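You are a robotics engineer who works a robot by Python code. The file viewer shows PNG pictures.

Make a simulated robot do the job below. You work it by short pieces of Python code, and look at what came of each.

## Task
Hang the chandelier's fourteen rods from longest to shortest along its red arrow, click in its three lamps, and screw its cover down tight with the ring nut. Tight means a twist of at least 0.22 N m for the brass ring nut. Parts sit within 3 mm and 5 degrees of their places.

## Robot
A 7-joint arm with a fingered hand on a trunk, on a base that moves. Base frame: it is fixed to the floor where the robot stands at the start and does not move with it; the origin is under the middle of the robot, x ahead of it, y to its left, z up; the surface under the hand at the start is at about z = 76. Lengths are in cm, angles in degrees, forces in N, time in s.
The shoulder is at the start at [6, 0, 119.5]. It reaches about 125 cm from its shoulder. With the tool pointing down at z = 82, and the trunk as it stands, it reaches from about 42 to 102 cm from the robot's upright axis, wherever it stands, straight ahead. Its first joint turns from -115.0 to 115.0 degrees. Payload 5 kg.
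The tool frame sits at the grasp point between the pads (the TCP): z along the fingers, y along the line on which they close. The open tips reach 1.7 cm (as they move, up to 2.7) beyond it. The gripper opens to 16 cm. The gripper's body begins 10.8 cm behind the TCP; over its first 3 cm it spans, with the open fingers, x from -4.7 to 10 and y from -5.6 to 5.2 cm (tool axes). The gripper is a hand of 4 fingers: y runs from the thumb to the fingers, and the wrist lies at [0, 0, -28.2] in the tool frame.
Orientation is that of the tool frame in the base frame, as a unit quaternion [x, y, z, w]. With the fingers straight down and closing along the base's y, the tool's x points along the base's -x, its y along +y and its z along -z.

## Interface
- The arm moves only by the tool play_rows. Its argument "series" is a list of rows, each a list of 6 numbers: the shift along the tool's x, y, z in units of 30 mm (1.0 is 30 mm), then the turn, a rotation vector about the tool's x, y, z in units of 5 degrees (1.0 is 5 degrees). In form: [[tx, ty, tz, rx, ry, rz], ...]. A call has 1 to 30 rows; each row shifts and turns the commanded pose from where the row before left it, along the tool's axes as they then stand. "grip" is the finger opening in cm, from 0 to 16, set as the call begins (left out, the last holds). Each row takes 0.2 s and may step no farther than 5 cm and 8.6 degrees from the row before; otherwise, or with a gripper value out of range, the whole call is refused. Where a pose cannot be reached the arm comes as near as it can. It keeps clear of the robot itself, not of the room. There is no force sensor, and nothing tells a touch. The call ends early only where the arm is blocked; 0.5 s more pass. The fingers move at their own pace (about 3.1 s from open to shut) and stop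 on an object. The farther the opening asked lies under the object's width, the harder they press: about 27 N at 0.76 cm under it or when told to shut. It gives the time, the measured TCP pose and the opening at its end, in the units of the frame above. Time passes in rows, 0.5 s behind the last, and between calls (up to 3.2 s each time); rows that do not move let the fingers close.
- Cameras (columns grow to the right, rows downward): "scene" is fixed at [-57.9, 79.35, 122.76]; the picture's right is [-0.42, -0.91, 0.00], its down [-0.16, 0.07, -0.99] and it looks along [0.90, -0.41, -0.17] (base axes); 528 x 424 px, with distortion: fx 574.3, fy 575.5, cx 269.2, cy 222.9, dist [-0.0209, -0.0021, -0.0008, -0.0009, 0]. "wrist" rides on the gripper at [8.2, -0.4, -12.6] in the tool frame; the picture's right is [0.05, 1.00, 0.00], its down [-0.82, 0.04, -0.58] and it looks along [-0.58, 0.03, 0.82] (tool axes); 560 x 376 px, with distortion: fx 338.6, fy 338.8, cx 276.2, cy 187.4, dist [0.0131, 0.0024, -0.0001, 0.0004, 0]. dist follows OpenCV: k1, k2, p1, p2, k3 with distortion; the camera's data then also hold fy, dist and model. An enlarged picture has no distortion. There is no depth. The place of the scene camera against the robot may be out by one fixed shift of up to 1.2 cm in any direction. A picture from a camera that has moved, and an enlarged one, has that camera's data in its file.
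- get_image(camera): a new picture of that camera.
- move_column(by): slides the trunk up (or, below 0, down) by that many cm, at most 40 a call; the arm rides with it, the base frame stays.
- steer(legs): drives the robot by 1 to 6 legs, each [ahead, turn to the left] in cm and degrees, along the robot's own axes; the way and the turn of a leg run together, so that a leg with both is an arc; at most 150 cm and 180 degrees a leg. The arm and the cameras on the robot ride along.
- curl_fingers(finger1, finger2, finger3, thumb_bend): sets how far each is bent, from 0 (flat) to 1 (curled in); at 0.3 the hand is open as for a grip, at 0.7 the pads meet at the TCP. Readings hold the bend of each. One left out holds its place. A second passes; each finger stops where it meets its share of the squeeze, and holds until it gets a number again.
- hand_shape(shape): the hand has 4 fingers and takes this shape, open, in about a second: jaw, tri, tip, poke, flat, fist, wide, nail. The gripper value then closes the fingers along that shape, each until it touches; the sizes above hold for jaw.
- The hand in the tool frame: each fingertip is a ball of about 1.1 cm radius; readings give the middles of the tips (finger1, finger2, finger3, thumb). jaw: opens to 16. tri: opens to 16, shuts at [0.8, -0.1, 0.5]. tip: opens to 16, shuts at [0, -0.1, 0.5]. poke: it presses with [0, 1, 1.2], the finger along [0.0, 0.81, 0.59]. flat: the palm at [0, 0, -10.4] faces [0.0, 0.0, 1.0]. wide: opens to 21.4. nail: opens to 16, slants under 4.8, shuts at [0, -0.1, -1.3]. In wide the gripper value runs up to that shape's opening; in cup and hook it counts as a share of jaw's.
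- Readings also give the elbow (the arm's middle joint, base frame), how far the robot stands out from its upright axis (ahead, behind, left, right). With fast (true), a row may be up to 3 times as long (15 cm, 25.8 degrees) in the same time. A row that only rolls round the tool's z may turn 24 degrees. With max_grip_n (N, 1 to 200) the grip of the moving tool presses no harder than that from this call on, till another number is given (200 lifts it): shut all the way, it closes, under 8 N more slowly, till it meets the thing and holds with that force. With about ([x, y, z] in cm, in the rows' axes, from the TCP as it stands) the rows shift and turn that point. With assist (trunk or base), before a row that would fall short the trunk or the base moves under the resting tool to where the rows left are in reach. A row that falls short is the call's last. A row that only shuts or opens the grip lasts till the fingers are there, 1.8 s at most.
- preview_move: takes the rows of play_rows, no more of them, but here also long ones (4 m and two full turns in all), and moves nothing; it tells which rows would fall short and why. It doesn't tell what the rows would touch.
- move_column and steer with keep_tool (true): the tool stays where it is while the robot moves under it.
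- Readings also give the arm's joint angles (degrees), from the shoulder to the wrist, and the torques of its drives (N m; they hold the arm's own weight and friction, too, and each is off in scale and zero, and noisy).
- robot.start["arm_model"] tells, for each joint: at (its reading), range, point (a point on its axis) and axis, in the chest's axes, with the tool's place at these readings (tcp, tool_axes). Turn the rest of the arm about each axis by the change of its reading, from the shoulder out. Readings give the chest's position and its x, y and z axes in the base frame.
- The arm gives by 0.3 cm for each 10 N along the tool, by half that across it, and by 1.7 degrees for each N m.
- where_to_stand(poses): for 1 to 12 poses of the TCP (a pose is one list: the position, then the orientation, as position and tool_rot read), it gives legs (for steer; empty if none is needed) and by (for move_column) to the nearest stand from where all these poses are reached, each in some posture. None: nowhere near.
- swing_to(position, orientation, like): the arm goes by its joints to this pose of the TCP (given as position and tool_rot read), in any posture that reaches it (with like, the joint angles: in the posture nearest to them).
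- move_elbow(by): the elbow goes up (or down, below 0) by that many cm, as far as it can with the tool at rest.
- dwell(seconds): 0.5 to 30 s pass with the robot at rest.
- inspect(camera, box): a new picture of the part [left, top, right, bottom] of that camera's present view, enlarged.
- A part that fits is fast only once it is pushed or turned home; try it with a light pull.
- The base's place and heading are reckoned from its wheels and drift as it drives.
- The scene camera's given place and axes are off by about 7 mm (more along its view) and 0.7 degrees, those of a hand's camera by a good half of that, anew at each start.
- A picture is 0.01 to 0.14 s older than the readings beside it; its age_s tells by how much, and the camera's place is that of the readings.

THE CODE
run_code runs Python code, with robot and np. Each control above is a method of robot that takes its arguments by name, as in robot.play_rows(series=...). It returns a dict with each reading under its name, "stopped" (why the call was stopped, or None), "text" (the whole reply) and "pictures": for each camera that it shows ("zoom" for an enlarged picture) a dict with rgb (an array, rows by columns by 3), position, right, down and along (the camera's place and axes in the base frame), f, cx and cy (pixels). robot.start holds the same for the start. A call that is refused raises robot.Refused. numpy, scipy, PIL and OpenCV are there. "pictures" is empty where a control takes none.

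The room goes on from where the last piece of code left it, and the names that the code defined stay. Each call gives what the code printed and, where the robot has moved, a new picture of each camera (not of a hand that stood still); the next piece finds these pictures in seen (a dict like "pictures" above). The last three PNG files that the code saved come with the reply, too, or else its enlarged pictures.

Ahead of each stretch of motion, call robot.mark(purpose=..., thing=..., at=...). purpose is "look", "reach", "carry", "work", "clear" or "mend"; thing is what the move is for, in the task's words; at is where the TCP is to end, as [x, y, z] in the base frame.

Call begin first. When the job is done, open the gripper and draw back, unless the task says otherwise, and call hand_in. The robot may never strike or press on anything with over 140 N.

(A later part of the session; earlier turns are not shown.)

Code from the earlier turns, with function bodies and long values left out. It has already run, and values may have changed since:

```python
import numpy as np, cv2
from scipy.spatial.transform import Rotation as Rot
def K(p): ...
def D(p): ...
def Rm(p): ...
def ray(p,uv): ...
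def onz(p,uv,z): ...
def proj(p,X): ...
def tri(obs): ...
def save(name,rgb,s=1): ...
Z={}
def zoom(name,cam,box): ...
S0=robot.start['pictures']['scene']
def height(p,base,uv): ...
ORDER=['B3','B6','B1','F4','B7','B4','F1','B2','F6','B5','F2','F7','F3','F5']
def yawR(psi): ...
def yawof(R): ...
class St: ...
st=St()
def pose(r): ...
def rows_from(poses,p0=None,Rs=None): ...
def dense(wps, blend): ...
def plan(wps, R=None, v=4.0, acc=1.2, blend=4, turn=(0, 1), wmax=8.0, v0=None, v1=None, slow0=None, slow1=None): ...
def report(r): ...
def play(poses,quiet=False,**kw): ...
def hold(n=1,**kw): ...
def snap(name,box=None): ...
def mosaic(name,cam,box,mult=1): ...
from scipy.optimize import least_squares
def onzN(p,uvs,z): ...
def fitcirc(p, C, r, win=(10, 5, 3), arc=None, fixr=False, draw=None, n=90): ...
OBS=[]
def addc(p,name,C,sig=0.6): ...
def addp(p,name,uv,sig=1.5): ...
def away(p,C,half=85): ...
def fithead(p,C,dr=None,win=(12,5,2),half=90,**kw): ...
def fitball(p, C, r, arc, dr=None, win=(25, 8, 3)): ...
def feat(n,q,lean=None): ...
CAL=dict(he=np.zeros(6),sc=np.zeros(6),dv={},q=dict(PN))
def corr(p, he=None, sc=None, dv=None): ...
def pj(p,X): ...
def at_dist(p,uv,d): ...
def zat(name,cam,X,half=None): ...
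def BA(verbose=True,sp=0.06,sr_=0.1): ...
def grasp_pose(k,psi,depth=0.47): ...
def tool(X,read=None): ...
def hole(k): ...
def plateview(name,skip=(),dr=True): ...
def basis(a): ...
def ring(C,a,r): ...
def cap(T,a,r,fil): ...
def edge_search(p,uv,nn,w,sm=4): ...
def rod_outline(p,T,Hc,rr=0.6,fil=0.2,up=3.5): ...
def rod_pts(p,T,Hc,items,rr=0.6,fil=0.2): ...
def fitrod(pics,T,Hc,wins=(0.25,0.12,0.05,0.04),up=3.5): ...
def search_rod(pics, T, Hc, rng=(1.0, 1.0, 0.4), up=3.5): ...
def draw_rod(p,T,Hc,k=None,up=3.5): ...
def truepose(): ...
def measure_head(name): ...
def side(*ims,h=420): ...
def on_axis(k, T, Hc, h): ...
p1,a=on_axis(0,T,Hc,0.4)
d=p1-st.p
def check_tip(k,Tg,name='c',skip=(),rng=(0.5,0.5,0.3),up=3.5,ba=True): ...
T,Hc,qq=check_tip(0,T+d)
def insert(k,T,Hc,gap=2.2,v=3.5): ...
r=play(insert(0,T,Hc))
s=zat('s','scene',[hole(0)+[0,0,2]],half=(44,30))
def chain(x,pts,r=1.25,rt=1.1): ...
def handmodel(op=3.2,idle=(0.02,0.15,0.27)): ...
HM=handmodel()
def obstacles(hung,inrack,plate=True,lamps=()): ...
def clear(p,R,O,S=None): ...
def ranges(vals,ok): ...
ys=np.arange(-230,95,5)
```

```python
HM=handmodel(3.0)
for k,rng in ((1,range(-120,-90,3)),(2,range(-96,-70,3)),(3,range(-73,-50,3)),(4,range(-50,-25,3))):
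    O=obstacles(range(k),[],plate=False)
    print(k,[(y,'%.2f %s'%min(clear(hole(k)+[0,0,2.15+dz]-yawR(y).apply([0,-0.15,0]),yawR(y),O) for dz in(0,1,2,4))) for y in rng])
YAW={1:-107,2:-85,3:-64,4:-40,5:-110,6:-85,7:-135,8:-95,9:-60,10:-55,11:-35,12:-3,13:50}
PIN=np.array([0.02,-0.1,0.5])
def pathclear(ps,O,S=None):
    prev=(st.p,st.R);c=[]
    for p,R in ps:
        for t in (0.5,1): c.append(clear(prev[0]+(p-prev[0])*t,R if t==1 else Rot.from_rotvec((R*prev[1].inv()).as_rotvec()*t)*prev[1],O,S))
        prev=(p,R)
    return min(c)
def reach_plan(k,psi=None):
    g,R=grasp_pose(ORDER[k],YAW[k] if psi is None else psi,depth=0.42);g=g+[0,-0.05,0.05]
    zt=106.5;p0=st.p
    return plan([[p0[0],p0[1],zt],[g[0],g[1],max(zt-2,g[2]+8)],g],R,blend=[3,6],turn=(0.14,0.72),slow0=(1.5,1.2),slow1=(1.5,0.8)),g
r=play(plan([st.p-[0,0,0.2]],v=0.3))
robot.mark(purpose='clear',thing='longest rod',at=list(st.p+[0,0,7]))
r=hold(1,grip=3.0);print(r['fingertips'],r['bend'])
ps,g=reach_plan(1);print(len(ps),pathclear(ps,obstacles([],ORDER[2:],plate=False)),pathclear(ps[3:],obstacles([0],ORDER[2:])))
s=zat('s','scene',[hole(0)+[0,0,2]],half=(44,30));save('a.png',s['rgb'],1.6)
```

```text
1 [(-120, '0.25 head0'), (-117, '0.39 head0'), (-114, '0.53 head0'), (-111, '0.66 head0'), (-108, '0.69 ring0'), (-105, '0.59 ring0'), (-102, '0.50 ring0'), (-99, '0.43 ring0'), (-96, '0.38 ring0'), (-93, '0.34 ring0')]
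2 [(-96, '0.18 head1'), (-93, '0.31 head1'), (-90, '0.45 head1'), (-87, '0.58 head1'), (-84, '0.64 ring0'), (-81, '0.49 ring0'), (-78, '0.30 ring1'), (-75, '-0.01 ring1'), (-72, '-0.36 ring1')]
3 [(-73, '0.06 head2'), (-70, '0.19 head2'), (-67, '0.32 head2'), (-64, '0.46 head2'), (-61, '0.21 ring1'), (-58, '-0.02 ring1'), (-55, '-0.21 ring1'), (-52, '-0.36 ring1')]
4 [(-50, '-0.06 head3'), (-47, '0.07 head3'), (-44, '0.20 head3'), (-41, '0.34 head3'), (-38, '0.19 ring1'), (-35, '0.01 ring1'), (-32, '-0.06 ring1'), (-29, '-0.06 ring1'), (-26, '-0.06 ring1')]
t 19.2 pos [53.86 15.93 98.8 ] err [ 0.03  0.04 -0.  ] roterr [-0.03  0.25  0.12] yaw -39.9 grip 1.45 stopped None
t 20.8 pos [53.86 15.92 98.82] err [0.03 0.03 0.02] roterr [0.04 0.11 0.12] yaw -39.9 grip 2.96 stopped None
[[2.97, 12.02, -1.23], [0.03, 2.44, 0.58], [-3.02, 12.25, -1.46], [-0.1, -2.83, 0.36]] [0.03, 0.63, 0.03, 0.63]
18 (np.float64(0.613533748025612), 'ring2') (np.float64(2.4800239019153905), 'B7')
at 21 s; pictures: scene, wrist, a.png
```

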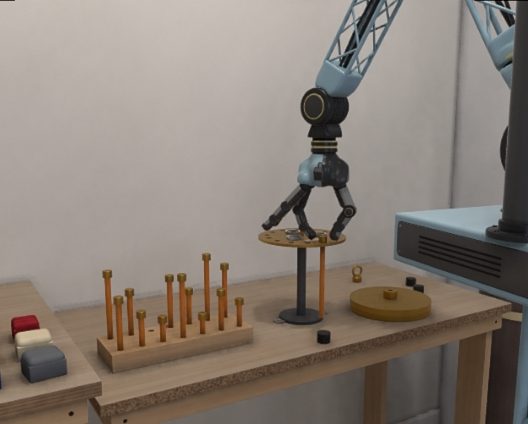

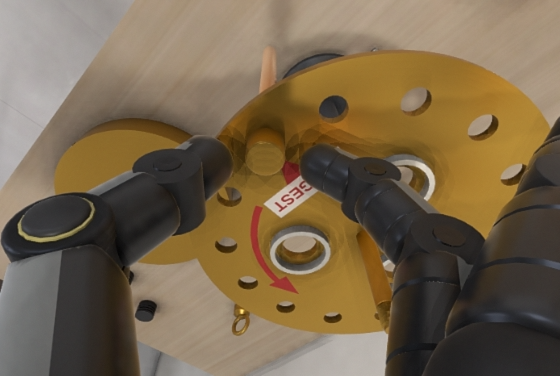

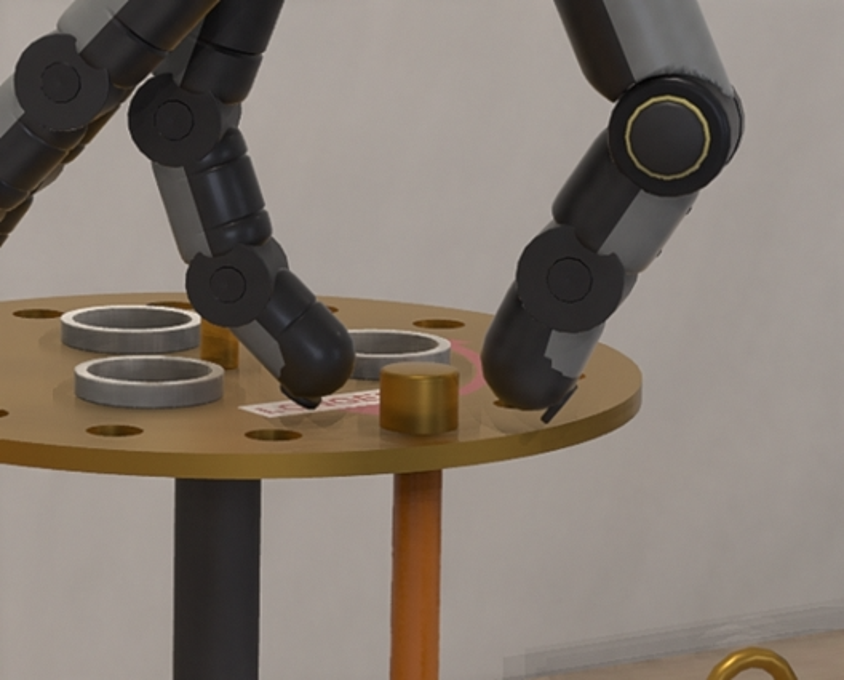

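```python
YAW.update({1:-109,2:-85,3:-64,4:-41})
def do_reach(k,psi=None):
    ps,g=reach_plan(k,psi);c=pathclear(ps[2:],obstacles(range(k),ORDER[k+1:]));print('rows',len(ps),'clear',c)
    assert c[0]>0.3
    robot.mark(purpose='reach',thing='rod %d of 14'%(k+1),at=list(g))
    r=play(ps,grip=3.0)
    C=feat('e'+ORDER[k],CAL['q']);w=zat('gw','wrist',[C],half=(45,28));cw=corr(w);dr=w['rgb'].copy()
    c=fitcirc(cw,C,0.935,win=(25,8,2),arc=away(cw,C,80),fixr=True,draw=dr);t=tool(c[0]);print('head in tool',t,'q',c[3],'vs model',c[0]-C)
    if c[3]>0.85: OBS.append((w,'e'+ORDER[k],pj(cw,c[0])[0],2.0))
    s=zat('gs','scene',[C]);save('b.png',side(dr,s['rgb'],h=350))
    return t,c[3]
t,qq=do_reach(1)
```

```text
rows 18 clear (np.float64(1.4831699781550451), 'head0')
t 24.9 pos [59.62 41.9  95.07] err [-0.06  0.02 -0.08] roterr [0.35 0.11 0.2 ] yaw -108.8 grip 2.96 stopped None
head in tool [ 0.01 -0.01  0.15] q 1.0 vs model [ 0.03 -0.07  0.  ]
at 25 s; pictures: scene, wrist, b.png
```

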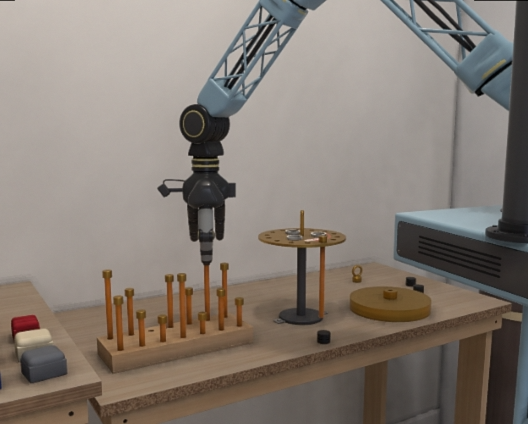

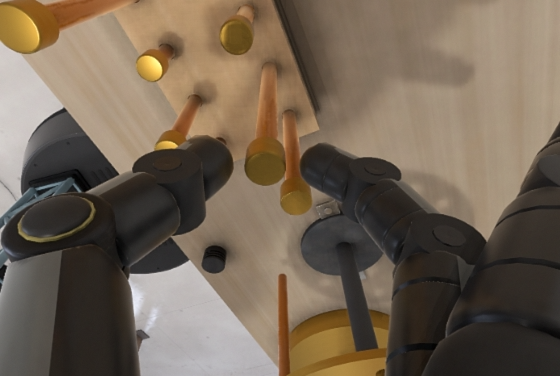

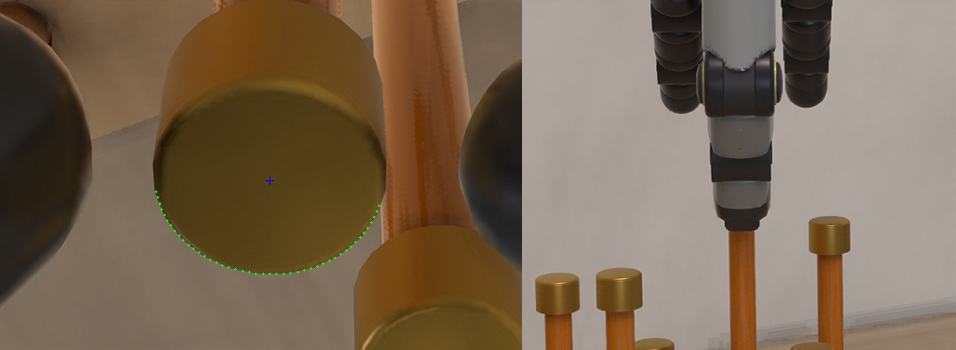

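```python
TILT=[np.array([0.0,-0.015])]
def rodlen(k): return 19.35-0.9*k
def do_carry(k,hov=0.7,close=True):
    if close:
        r=hold(1,grip=0,max_grip_n=10,quiet=True);print('grip',r['grip_width'],r['fingertips'][1],r['fingertips'][3])
        assert 1.2<r['grip_width']<1.95
    L=rodlen(k);R=yawR(YAW[k]);tl=np.mean(TILT[-4:],axis=0);tipt=np.array([0.05+tl[0]*L,-0.1+tl[1]*L,L+0.03])
    hv=hole(k)+[0,0,hov+0.05]-R.apply(tipt);p0=st.p.copy();q=CAL['q']
    S=np.array([[tipt[0],tipt[1],z,0.6] for z in np.arange(L-0.6,2,-1.0)])
    O=obstacles(range(k),ORDER[k+1:]);best=None
    for ztip in (99.6,100.5,101.5,102.5,103.5,104.5):
        top=ztip+L;dist=np.linalg.norm((hv-p0)[:2])
        for bl in (10,7,5,3):
            ps=plan([[p0[0],p0[1],top],[hv[0],hv[1],top],hv],R,blend=[min(bl,top-p0[2]-5),1.5+(ztip-99.6)],slow0=(3.3,1.3),turn=(0.3,0.9))
            far=[x for x in ps if x[0][2]>p0[2]+2.0]
            pts=[far[0]]
            for a_,b_ in zip(far[:-1],far[1:]): pts+=[(a_[0]+(b_[0]-a_[0])*t,b_[1]) for t in (0.25,0.5,0.75,1)]
            cr=min(clear(p,Q,O,S) for p,Q in pts if np.linalg.norm((p-hv)[:2])>1.2);ch=min(clear(p,Q,O) for p,Q in pts)
            if cr[0]>1.0 and ch[0]>0.7: best=ps;break
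        if best: break
    print('rows',len(best),'ztip',ztip,'blend',bl,'rod clear',cr,'hand clear',ch)
    robot.mark(purpose='carry',thing='rod %d of 14'%(k+1),at=list(hole(k)+[0,0,2.2]))
    r=play(best);tp,tR=pose(r)
    T,Hc,qq=check_tip(k,tp+tR.apply(tipt),rng=(0.9,0.9,0.35),up=min(3.5,L-3))
    tp,tR=truepose();d=tR.inv().apply(T-Hc)
    if qq>0.7: TILT.append(d[:2]/d[2])
    return T,Hc,qq
T,Hc,qq=do_carry(1)
```

```text
grip 1.51 [-0.07, 1.71, 0.58] [0.01, -2.01, 0.37]
rows 17 ztip 99.6 blend 10 rod clear (np.float64(1.6088802639596804), 'head0') hand clear (np.float64(3.817948220433804), 'B7')
t 30.4 pos [ 55.37  12.1  115.76] err [ 0.1  -0.08 -0.11] roterr [0.  0.  0.2] yaw -108.8 grip 1.5 stopped None
holes 4 head(tool) [ 0.29 -0.04 -0.05] q 1.00 0.75 L 18.22 tip(tool) [ 0.23 -0.6  18.16] tip-hole [-0.09  0.09  0.99] axis miss [-0.12  0.1 ] true-cmd [ 0.09 -0.13 -0.09]
at 30 s; pictures: scene, wrist, a.png
```

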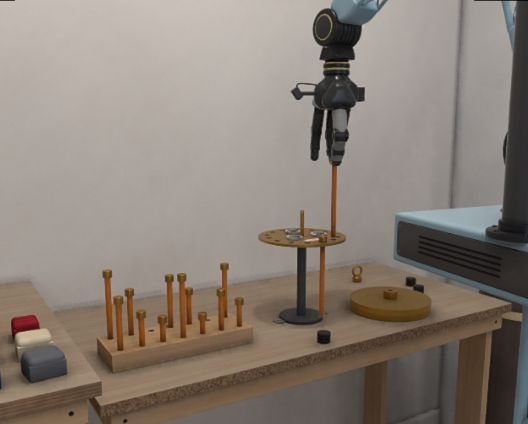

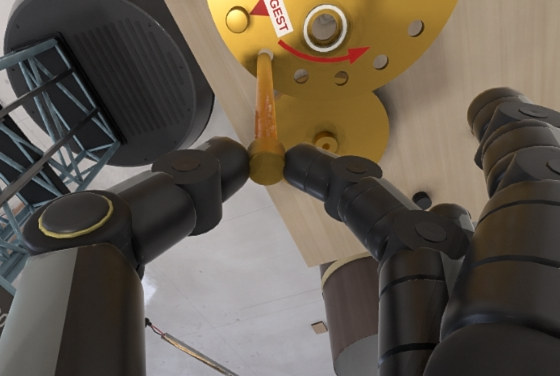

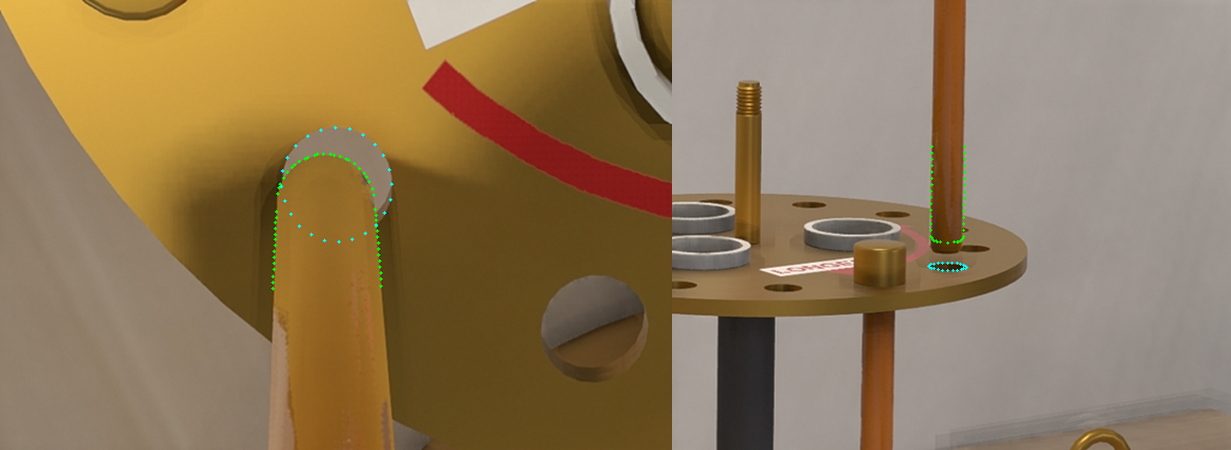

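```python
def bestrod(pics,Tg,Hc,rng,up):
    c=[]
    for dz in (-0.3,-0.15,0,0.15,0.3):
        T0=search_rod(pics,Tg+[0,0,dz],Hc,(rng[0],rng[1],0.0),up=up);T,qq=fitrod(pics,T0,Hc,wins=(0.08,0.05,0.04),up=up)
        sc=0
        for p in pics:
            it=rod_outline(p,T,Hc,up=up);E,ok,g=edge_search(p,rod_pts(p,T,Hc,it),np.array([n for h,n in it]),1.5);sc+=np.minimum(g,10).mean()
        c.append((sc,T,qq))
    c.sort(key=lambda x:-x[0]);return c
def measure_head(name,z=0.15):
    tp,tR=truepose();C=tp+tR.apply([0.05,-0.1,z]);w=zat(name,'wrist',[C],half=(30,28));cw=corr(w)
    c=fitcirc(cw,C,0.94,win=(25,8,2),arc=away(cw,C,50),fixr=True);return c[0]+[0,0,0.1],c[3]
def check_tip(k,Tg,name='c',rng=(0.5,0.5,0.3),up=3.5,ba=True):
    if ba: good=plateview(name,skip=tuple(range(k+1)));BA(False)
    Hc,qh=measure_head(name+'hd')
    w=zat(name+'w','wrist',[Tg,Tg+[0,0,2]],half=(30,15));s=zat(name+'s','scene',[Tg+[0,0,1]],half=(20,15));pics=[corr(w),corr(s)]
    c=bestrod(pics,Tg,Hc,rng,up);sc,T,qq=c[0];tp,tR=truepose()
    print('cands',[(round(float(x[0]),1),np.round(x[1]-hole(k),2).tolist()) for x in c[:4]])
    a=(Hc-T)/np.linalg.norm(Hc-T);X=T-a*(T[2]-hole(k)[2])/a[2]
    print('holes',len(good) if ba else '-','head(tool)',tR.inv().apply(Hc-tp),'q %.2f %.2f'%(qh,qq),'L %.2f (%.2f)'%(np.linalg.norm(Hc-T),rodlen(k)),'tip(tool)',tR.inv().apply(T-tp),'tip-hole',T-hole(k),'axis miss',(X-hole(k))[:2],'true-cmd',tp-st.p)
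    save('a.png',side(*[draw_rod(p,T,Hc,k,up) for p in pics],h=500))
    return T,Hc,qq
T,Hc,qq=check_tip(1,T-[0,0,0.3],ba=False);BA()
```

```text
cands [(18.7, [-0.09, 0.09, 0.98]), (16.7, [-0.08, 0.17, 0.57]), (16.5, [-0.1, 0.11, 0.58]), (16.5, [-0.1, 0.11, 0.58])]
holes - head(tool) [ 0.22 -0.04  0.05] q 1.00 0.74 L 18.13 (18.45) tip(tool) [ 0.22 -0.6  18.17] tip-hole [-0.09  0.09  0.98] axis miss [-0.12  0.1 ] true-cmd [ 0.09 -0.13 -0.09]
cost 19.218629258173817 274
he [ 0.16  0.39 -0.22 -0.36  0.14  0.23] [0.05 0.04 0.07 0.08 0.07 0.07]
sc [-0.78  1.    0.43  0.05 -0.2  -0.14] [0.18 0.18 0.14 0.06 0.08 0.04]
pcx=62.11(0.04) pcy=16.92(0.04) pz=96.63(0.07) pR=8.48(0.01) pph=186.85(0.07) sr=3.99(0.01) sdz=0.60(0.02) studz=102.78(0.07) rx=55.09(0.05) ry=50.26(0.04) rang=96.88(0.09) rp=4.39(0.01) rg=6.99(0.02) rz=79.72(0.07) t0=95.91(0.07) ts=0.90(0.00) lAx=45.85(0.22) lAy=19.74(0.14) lBx=74.21(0.10) lBy=-26.14(0.09) lCx=66.72(0.10) lCy=-22.94(0.09) lz=78.23(0.10) kx=58.73(0.07) ky=-7.27(0.06) kz=80.98(0.09)
5 [ 0.08  0.01 -0.01  0.01 -0.06 -0.05]
6 [ 0.04  0.02 -0.04  0.03 -0.03  0.01]
10 [-0.01  0.05 -0.02  0.    0.    0.  ]
12 [-0.   -0.04  0.02 -0.04  0.01  0.02]
[]
at 30 s; pictures: a.png
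```

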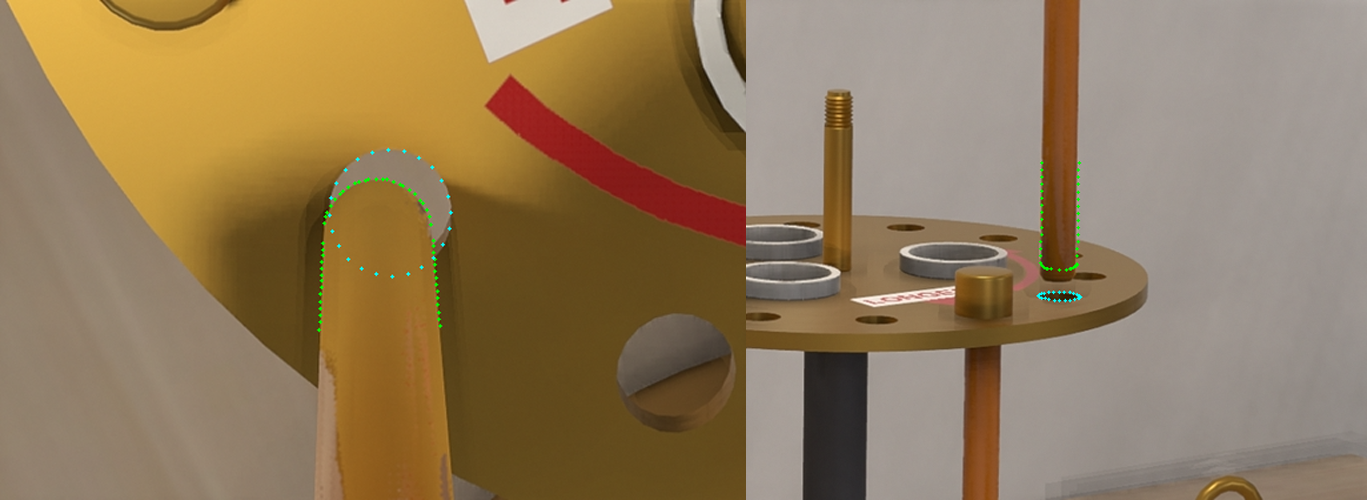

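```python
pics=[corr(Z['cw']),corr(Z['cs'])]
Tb=hole(1)+[-0.1,0.11,0.58]
def crop(p,X,hw,s,Ts=(),Hc=None):
    u=pj(p,X)[0];x0,y0=int(u[0]-hw),int(u[1]-hw);im=cv2.resize(p['rgb'][y0:y0+2*hw,x0:x0+2*hw],None,fx=s,fy=s,interpolation=cv2.INTER_CUBIC)
    for T_,col in zip(Ts,((0,255,0),(0,0,255))):
        for q in rod_pts(p,T_,Hc,rod_outline(p,T_,Hc)): cv2.circle(im,(int((q[0]-x0+0.5)*s),int((q[1]-y0+0.5)*s)),2,col,-1)
    return im
save('a.png',side(crop(pics[0],Tb,80,5,[Tb],Hc),crop(pics[1],Tb+[0,0,0.5],50,8,[Tb],Hc),h=800))
```

```text
at 30 s; pictures: a.png
```

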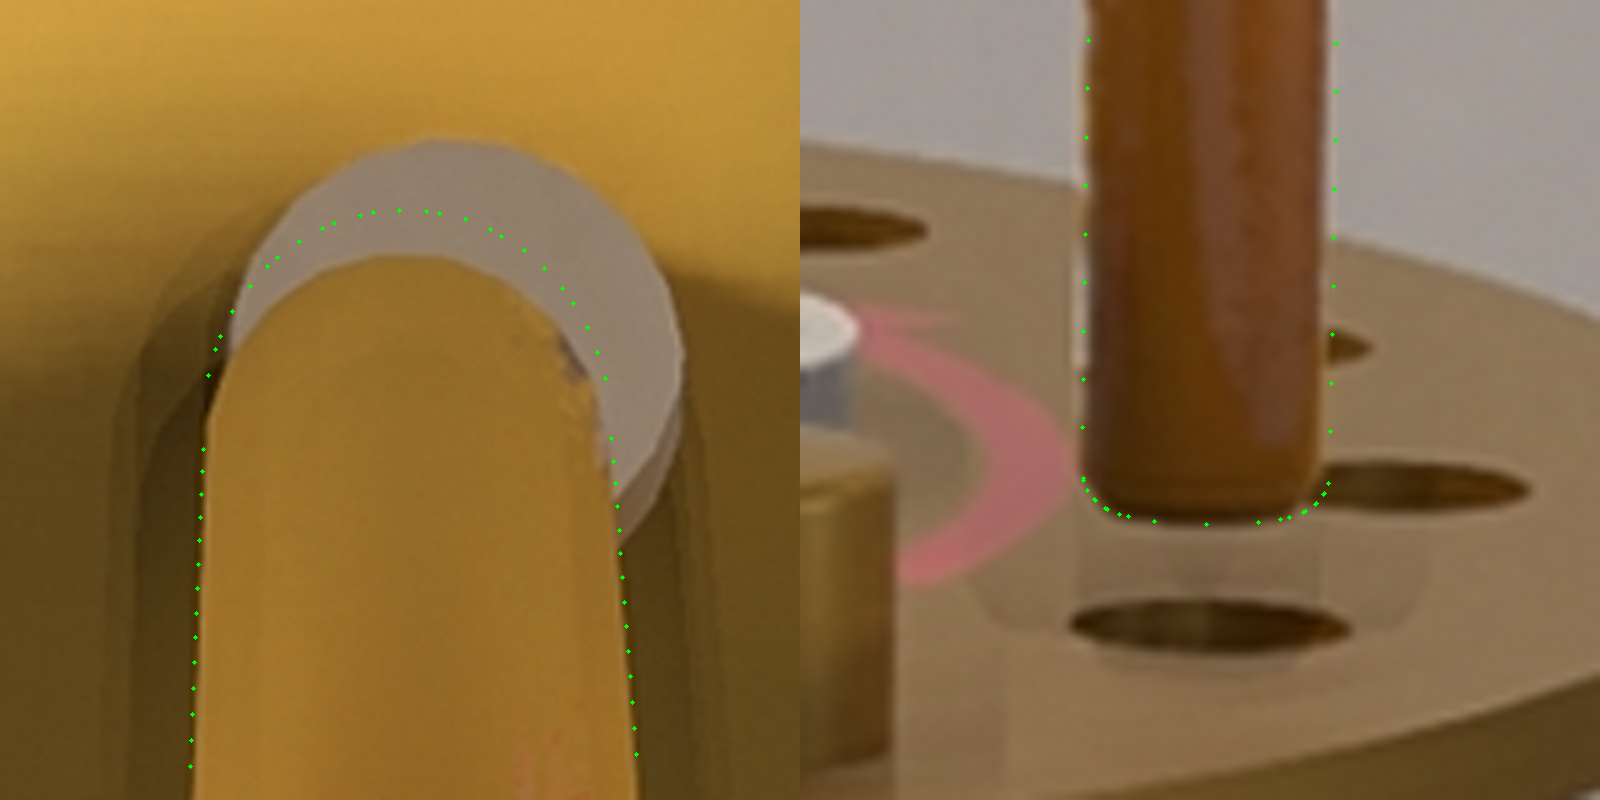

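```python
print(Z['cw']['age_s'],Z['cs']['age_s'])
def fitrod(pics,T,Hc,wins=(0.25,0.12,0.05,0.04),up=3.5,fixz=False):
    T=np.array(T,float)
    for wcm in wins:
        data=[]
        for p in pics:
            sc=p['f']/((T-p['position'])@p['along']);items=rod_outline(p,T,Hc,up=up);nn=np.array([n for h,n in items]);uv=rod_pts(p,T,Hc,items)
            E,ok,g=edge_search(p,uv,nn,max(2,wcm*sc));data.append((p,items,nn,E,ok,sc))
        T0=T.copy()
        def fun(x): return np.concatenate([(((E-rod_pts(p,x,Hc,it))*nn).sum(1)/sc)[ok] for p,it,nn,E,ok,sc in data]+[(x-T0)*[0.02,0.02,3 if fixz else 0.02]])
        res=least_squares(fun,T,loss='cauchy',f_scale=max(0.015,wcm/4),diff_step=1e-5);T=res.x
    return T,float((np.abs(res.fun[:-3])<0.03).sum()/sum(len(d[1]) for d in data))
rod_pts.__defaults__=(0.585,0.2)
def locate(pics,Tg,Hc,rng,up):
    cw,cs=pics
    Tw=search_rod([cw],Tg,Hc,(rng[0],rng[1],0.0),up=up);Tw,q1=fitrod([cw],Tw,Hc,wins=(0.08,0.05,0.04),up=up,fixz=True)
    Ts=search_rod([cs],Tw,Hc,(0.0,0.3,0.25),up=up);Ts,q2=fitrod([cs],Ts,Hc,wins=(0.08,0.06),up=up)
    o=cs['position'];d=Ts-o;Ts=o+d*((Tw-o)[:2]@d[:2])/(d[:2]@d[:2])      # along the scene ray to the wrist's depth
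    o=cw['position'];Tw=o+(Tw-o)*(Ts[2]-o[2])/(Tw[2]-o[2])                 # along the wrist ray to the scene's height
    n=np.array([d[1],-d[0],0])/np.linalg.norm(d[:2]);e=(Ts-Tw)@n
    return Tw,Ts,Tw+0.5*e*n,e,q1,q2
def check_tip(k,Tg,name='c',rng=(0.5,0.5,0.3),up=3.5,ba=True):
    if ba: good=plateview(name,skip=tuple(range(k+1)));BA(False)
    Hc,qh=measure_head(name+'hd')
    w=zat(name+'w','wrist',[Tg,Tg+[0,0,2]],half=(30,15));s=zat(name+'s','scene',[Tg+[0,0,1]],half=(20,15));pics=[corr(w),corr(s)]
    Tw,Ts,T,e,q1,q2=locate(pics,Tg,Hc,rng,up);tp,tR=truepose()
    a=(Hc-T)/np.linalg.norm(Hc-T);X=T-a*(T[2]-hole(k)[2])/a[2]
    print('holes',len(good) if ba else '-','head(tool)',tR.inv().apply(Hc-tp),'q %.2f %.2f %.2f'%(qh,q1,q2),'cams differ %.2f'%e,'L %.2f (%.2f)'%(np.linalg.norm(Hc-T),rodlen(k)),'tip(tool)',tR.inv().apply(T-tp),'tip-hole',T-hole(k),'axis miss',(X-hole(k))[:2],'true-cmd',tp-st.p)
    save('a.png',side(draw_rod(pics[0],Tw,Hc,k,up),draw_rod(pics[1],Ts,Hc,k,up),h=450))
    return T,Hc,min(q1,q2+0.1) if abs(e)<0.25 else 0
T,Hc,qq=check_tip(1,hole(1)+[0,0,0.62],ba=False)
assert qq>0.6 and np.linalg.norm((T-hole(1))[:2])<0.25
def do_insert(k,T,Hc,release=True):
    ps=insert(k,T,Hc,gap=2.1);c=pathclear(ps,obstacles(range(k),[],plate=False));print('rows',len(ps),'clear',c)
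    r=play(ps)
    s=zat('s','scene',[hole(k)+[0,0,-2]],half=(44,35));w=zat('w','wrist',[hole(k)+[0,0,1.5]],half=(46,30))
    Hc2,qh=measure_head('hd2');tp,tR=truepose();print('head in tool',tR.inv().apply(Hc2-tp),qh,'head-hole',Hc2-hole(k),'grip',r['grip_width'])
    save('b.png',side(w['rgb'],s['rgb'],h=400))
    return qh>0.8 and np.linalg.norm((Hc2-hole(k))[:2])<0.4 and r['grip_width']>1.2
ok=do_insert(1,T,Hc);print(ok)
```

```text
0.036 0.108
holes - head(tool) [ 0.22 -0.04  0.05] q 1.00 1.00 0.92 cams differ -0.13 L 18.52 (18.45) tip(tool) [ 0.19 -0.6  18.56] tip-hole [-0.1   0.06  0.59] axis miss [-0.12  0.07] true-cmd [ 0.09 -0.13 -0.09]
rows 11 clear (np.float64(0.8994247143272245), 'head0')
t 33.0 pos [54.85 12.2  98.62] err [-0.05 -0.05 -0.2 ] roterr [-0.07  0.09  0.2 ] yaw -108.8 grip 1.5 stopped None
head in tool [0.07 0.1  0.05] 0.8222222222222222 head-hole [ 0.01 -0.12  1.94] grip 1.5
True
at 33 s; pictures: scene, wrist, a.png, b.png
```

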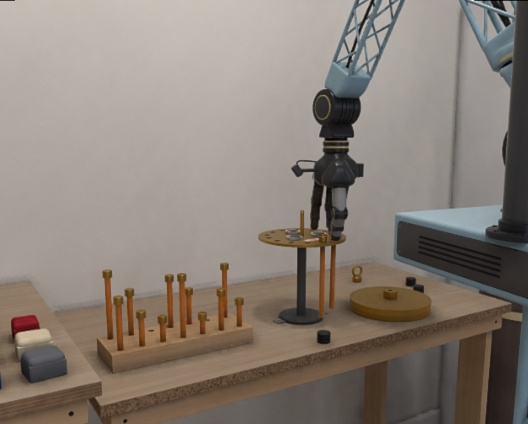

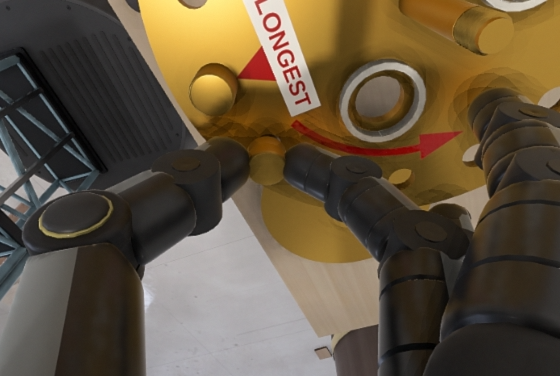

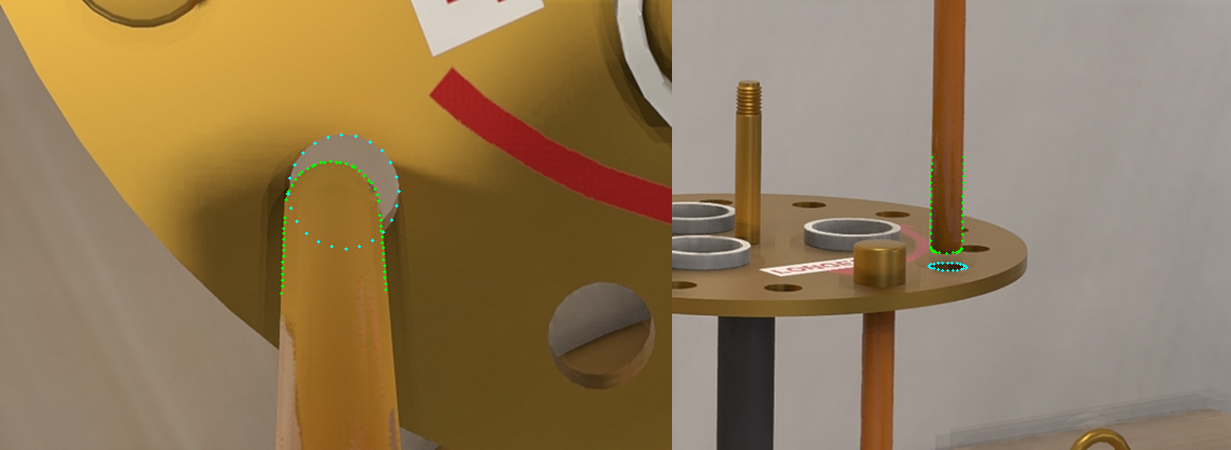

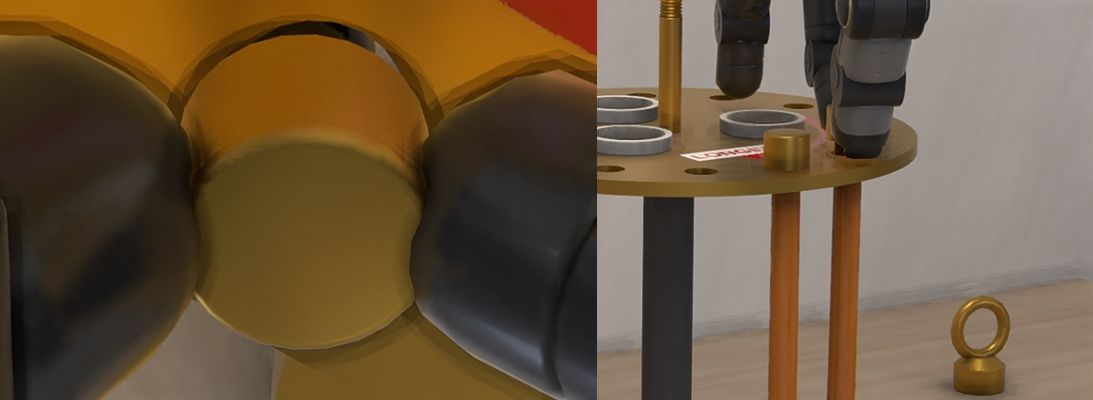

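```python
TILT=[np.array([0.0,-0.028]),np.array([0.0,-0.03])]
def release(k):
    robot.mark(purpose='clear',thing='rod %d of 14'%(k+1),at=list(st.p+[0,0,7]))
    r=hold(1,grip=3.0,quiet=True);assert r['grip_width']>2.5
def do_insert(k,T,Hc):
    ps=insert(k,T,Hc,gap=2.18);c=pathclear(ps,obstacles(range(k),[],plate=False));print('insert rows',len(ps),'clear',c)
    r=play(ps)
    s=zat('s','scene',[hole(k)+[0,0,-2]],half=(44,35));w=zat('w','wrist',[hole(k)+[0,0,1.5]],half=(46,30))
    Hc2,qh=measure_head('hd2');tp,tR=truepose();print('head in tool',tR.inv().apply(Hc2-tp),qh,'head-hole',Hc2-hole(k),'grip',r['grip_width'])
    save('c.png',side(w['rgb'],s['rgb'],h=300))
    return qh>0.6 and np.linalg.norm((Hc2-hole(k))[:2])<0.45 and r['grip_width']>1.2
def fetch(k,psi=None):
    t,qq=do_reach(k,psi)
    assert qq>0.7 and abs(t[0]-0.02)<0.22 and abs(t[1]+0.08)<0.25,'head off centre'
    return do_carry(k)
release(1)
T,Hc,qq=fetch(2)
```

```text
rows 22 clear (np.float64(1.3638623869189588), 'head1')
t 39.7 pos [57.   63.77 94.16] err [-0.08  0.07 -0.09] roterr [ 0.16  0.01 -0.06] yaw -85.1 grip 2.92 stopped None
head in tool [ 0.04 -0.    0.14] q 0.9888888888888889 vs model [0.01 0.05 0.  ]
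grip 1.5 [-0.05, 1.71, 0.63] [0.05, -1.96, 0.34]
rows 23 ztip 99.6 blend 10 rod clear (np.float64(2.028336932092884), 'head1') hand clear (np.float64(4.82915962113613), 'F1')
t 46.4 pos [ 58.23   9.73 114.97] err [-0.03  0.02  0.01] roterr [-0.16 -0.01 -0.06] yaw -85.1 grip 1.45 stopped None
holes 4 head(tool) [0.02 0.09 0.05] q 0.74 1.00 0.81 cams differ 0.01 L 17.47 (17.55) tip(tool) [ 0.01 -0.42 17.51] tip-hole [0.12 0.02 0.81] axis miss [0.1  0.02] true-cmd [-0.06  0.06 -0.01]
at 46 s; pictures: scene, wrist, b.png, a.png
```

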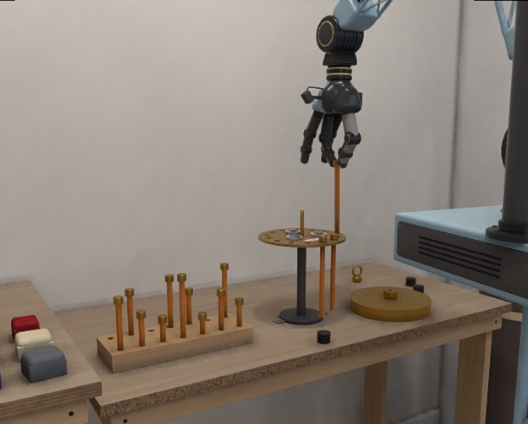

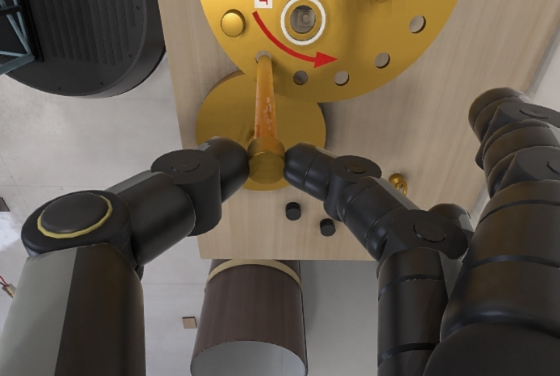

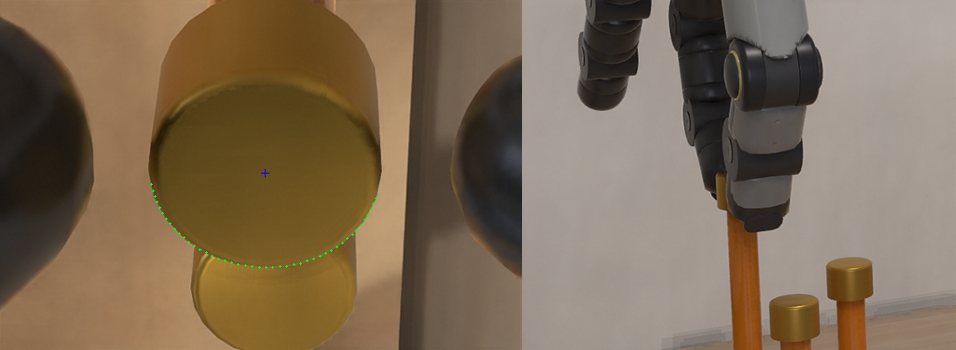

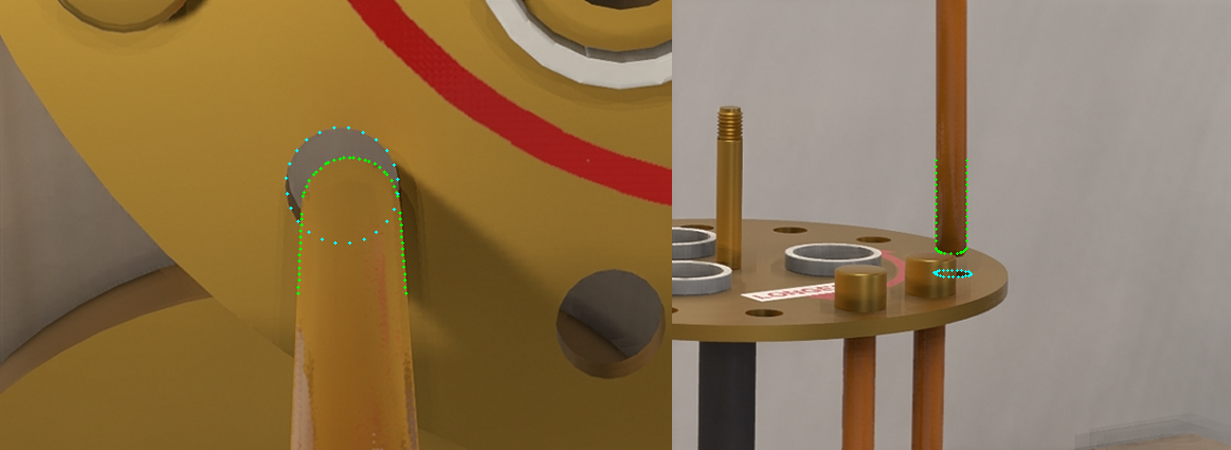

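```python
assert do_insert(2,T,Hc)
release(2)
T,Hc,qq=fetch(3)
```

```text
insert rows 11 clear (np.float64(0.7703584594685549), 'head1')
t 48.8 pos [57.68  9.6  98.77] err [-0.   -0.01 -0.04] roterr [-0.25  0.07 -0.06] yaw -85.1 grip 1.45 stopped None
head in tool [ 0.29 -0.09  0.05] 1.0 head-hole [-0.09  0.19  2.1 ] grip 1.45
rows 19 clear (np.float64(1.3692144912451898), 'B4')
t 54.6 pos [51.62 49.88 93.34] err [-0.1   0.06 -0.01] roterr [-0.06 -0.1  -0.27] yaw -64.3 grip 3.04 stopped None
head in tool [-0.05 -0.02  0.22] q 1.0 vs model [ 0.01 -0.02  0.  ]
grip 1.45 [-0.05, 1.63, 0.54] [0.03, -2.04, 0.36]
rows 21 ztip 99.6 blend 10 rod clear (np.float64(1.7879538513769795), 'stud') hand clear (np.float64(2.926866185489611), 'B4')
t 60.9 pos [ 61.77   8.66 113.99] err [-0.   -0.02 -0.06] roterr [ 0.04 -0.16 -0.27] yaw -64.3 grip 0.01 stopped None
holes 4 head(tool) [ 0.15 -0.15  0.05] q 0.47 0.43 0.38 cams differ 0.15 L 16.51 (16.65) tip(tool) [ 0.37 -0.66 16.55] tip-hole [-0.21  0.27  0.8 ] axis miss [-0.23  0.27] true-cmd [-0.03 -0.01 -0.08]
at 62 s; pictures: scene, wrist, c.png, b.png, a.png
```

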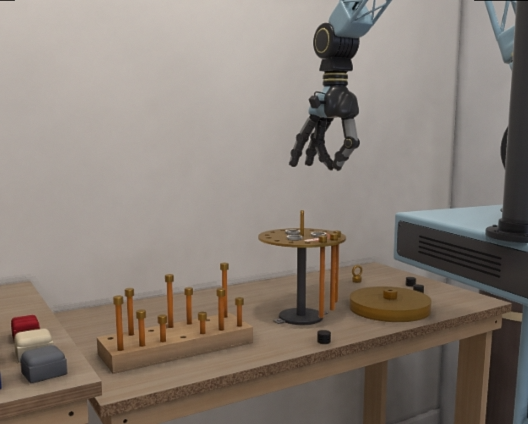

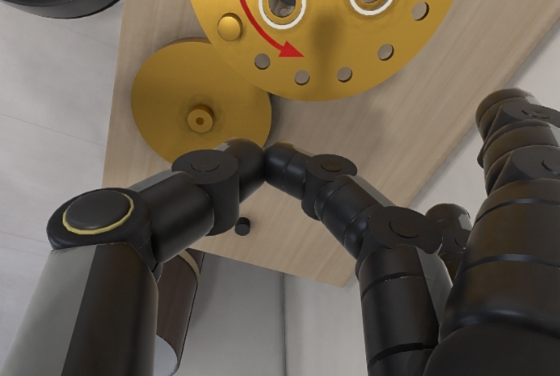

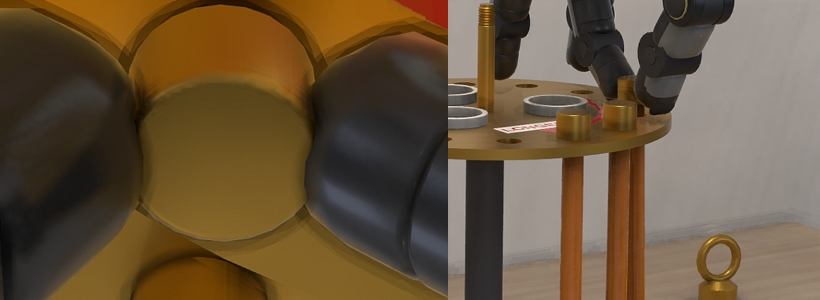

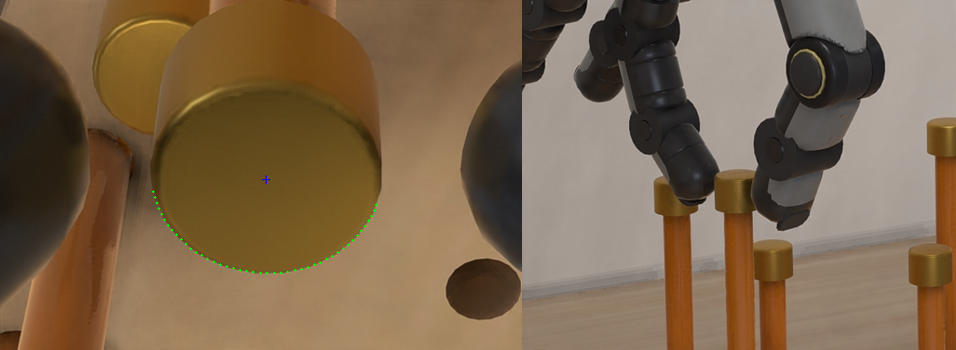

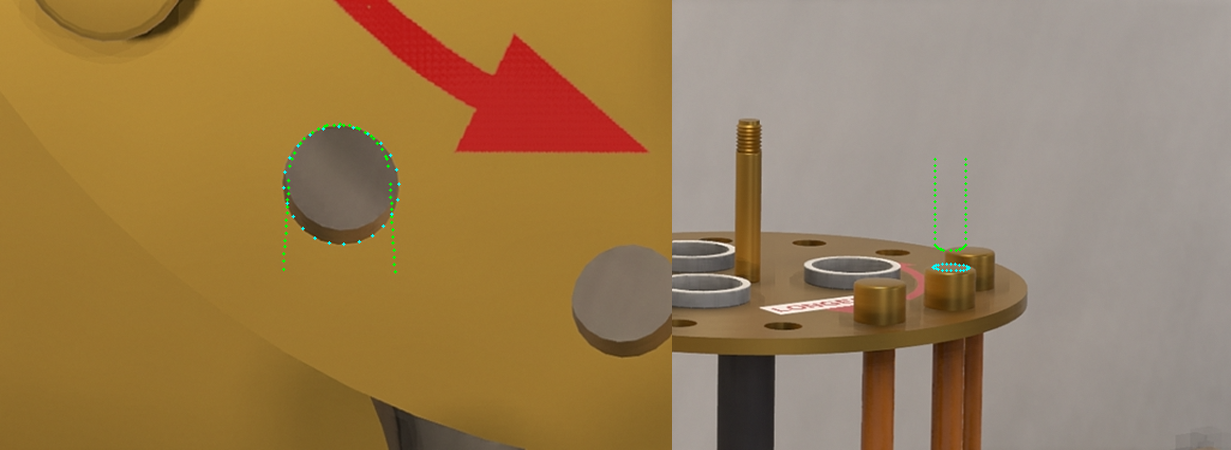

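```python
m=mosaic('all','scene',[0,190,528,424],mult=2);save('a.png',m['rgb'])
m=mosaic('allw','wrist',[0,0,560,376],mult=2);save('b.png',m['rgb'],0.8)
print(st.last['text'])
```

```text
time_s: 60.9
position: [61.77, 8.66, 113.99]
tool_rot: [0.532, 0.847, 0.001, 0.001]
grip_width: 0.01
shape: tip
bend: [0.19, 0.71, 0.2, 0.7]
fingertips: [[3.0, 10.47, 0.12], [-0.02, 0.62, 0.63], [-3.0, 10.31, 0.06], [0.01, -1.1, 0.35]]
joint angles: [-13.6, 15.1, -5.6, 112.2, 2.0, 52.7, -18.8]
joint torques: [-0.41, -28.37, -1.0, -17.74, 0.71, -0.03, 0.22]
elbow: [23.01, 3.41, 166.37]
joints allow a turn about the tool's z of: [250.0, -160.0]
trunk travel left (down, up): [-55.0, 44.0]
robot x, y, heading: [-0.04, 0.23, -0.1]
stands out: [74.1, 31.0, 35.0, 35.0]
chest position: [-0.01, -0.01, 119.56]
chest axes: [[1.0, 0.0, 0.0], [0.0, 1.0, -0.0001], [0.0, 0.0001, 1.0]]
at 62 s; pictures: a.png, b.png
```

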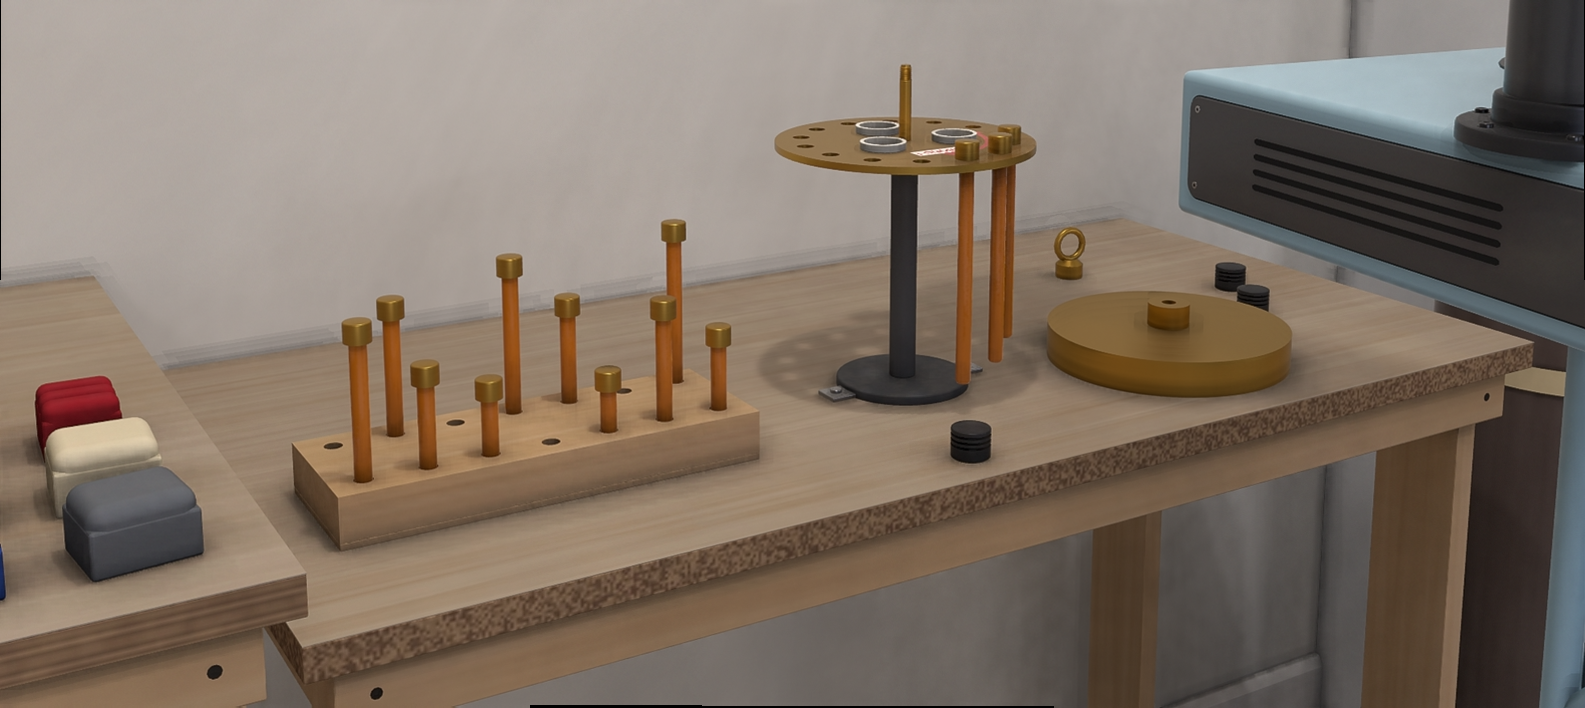

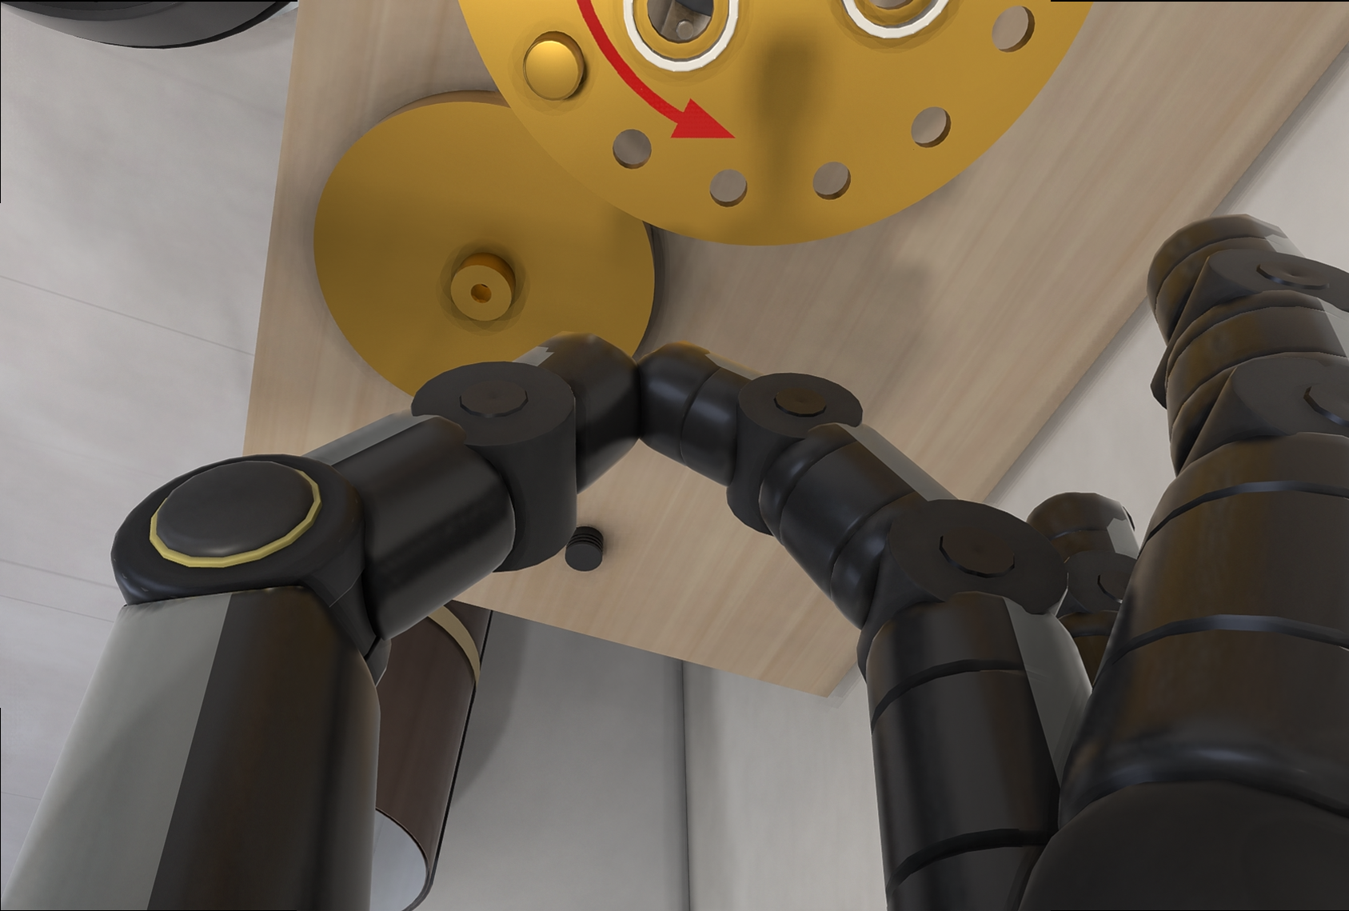

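```python
m=mosaic('rack1','scene',[50,255,290,380]);save('a.png',m['rgb'])
m=mosaic('right1','scene',[255,255,500,345]);save('b.png',m['rgb'])
a=robot.get_image(camera='scene')['pictures']['scene']['rgb'].astype(np.float32);b=S0['rgb'].astype(np.float32)
a*=np.median(b.sum(2)/(a.sum(2)+1));d=cv2.GaussianBlur(np.abs(a-b).mean(2),(0,0),0.8)
save('c.png',np.clip(d*8,0,255),2)
```

```text
at 62 s; pictures: a.png, b.png, c.png
```

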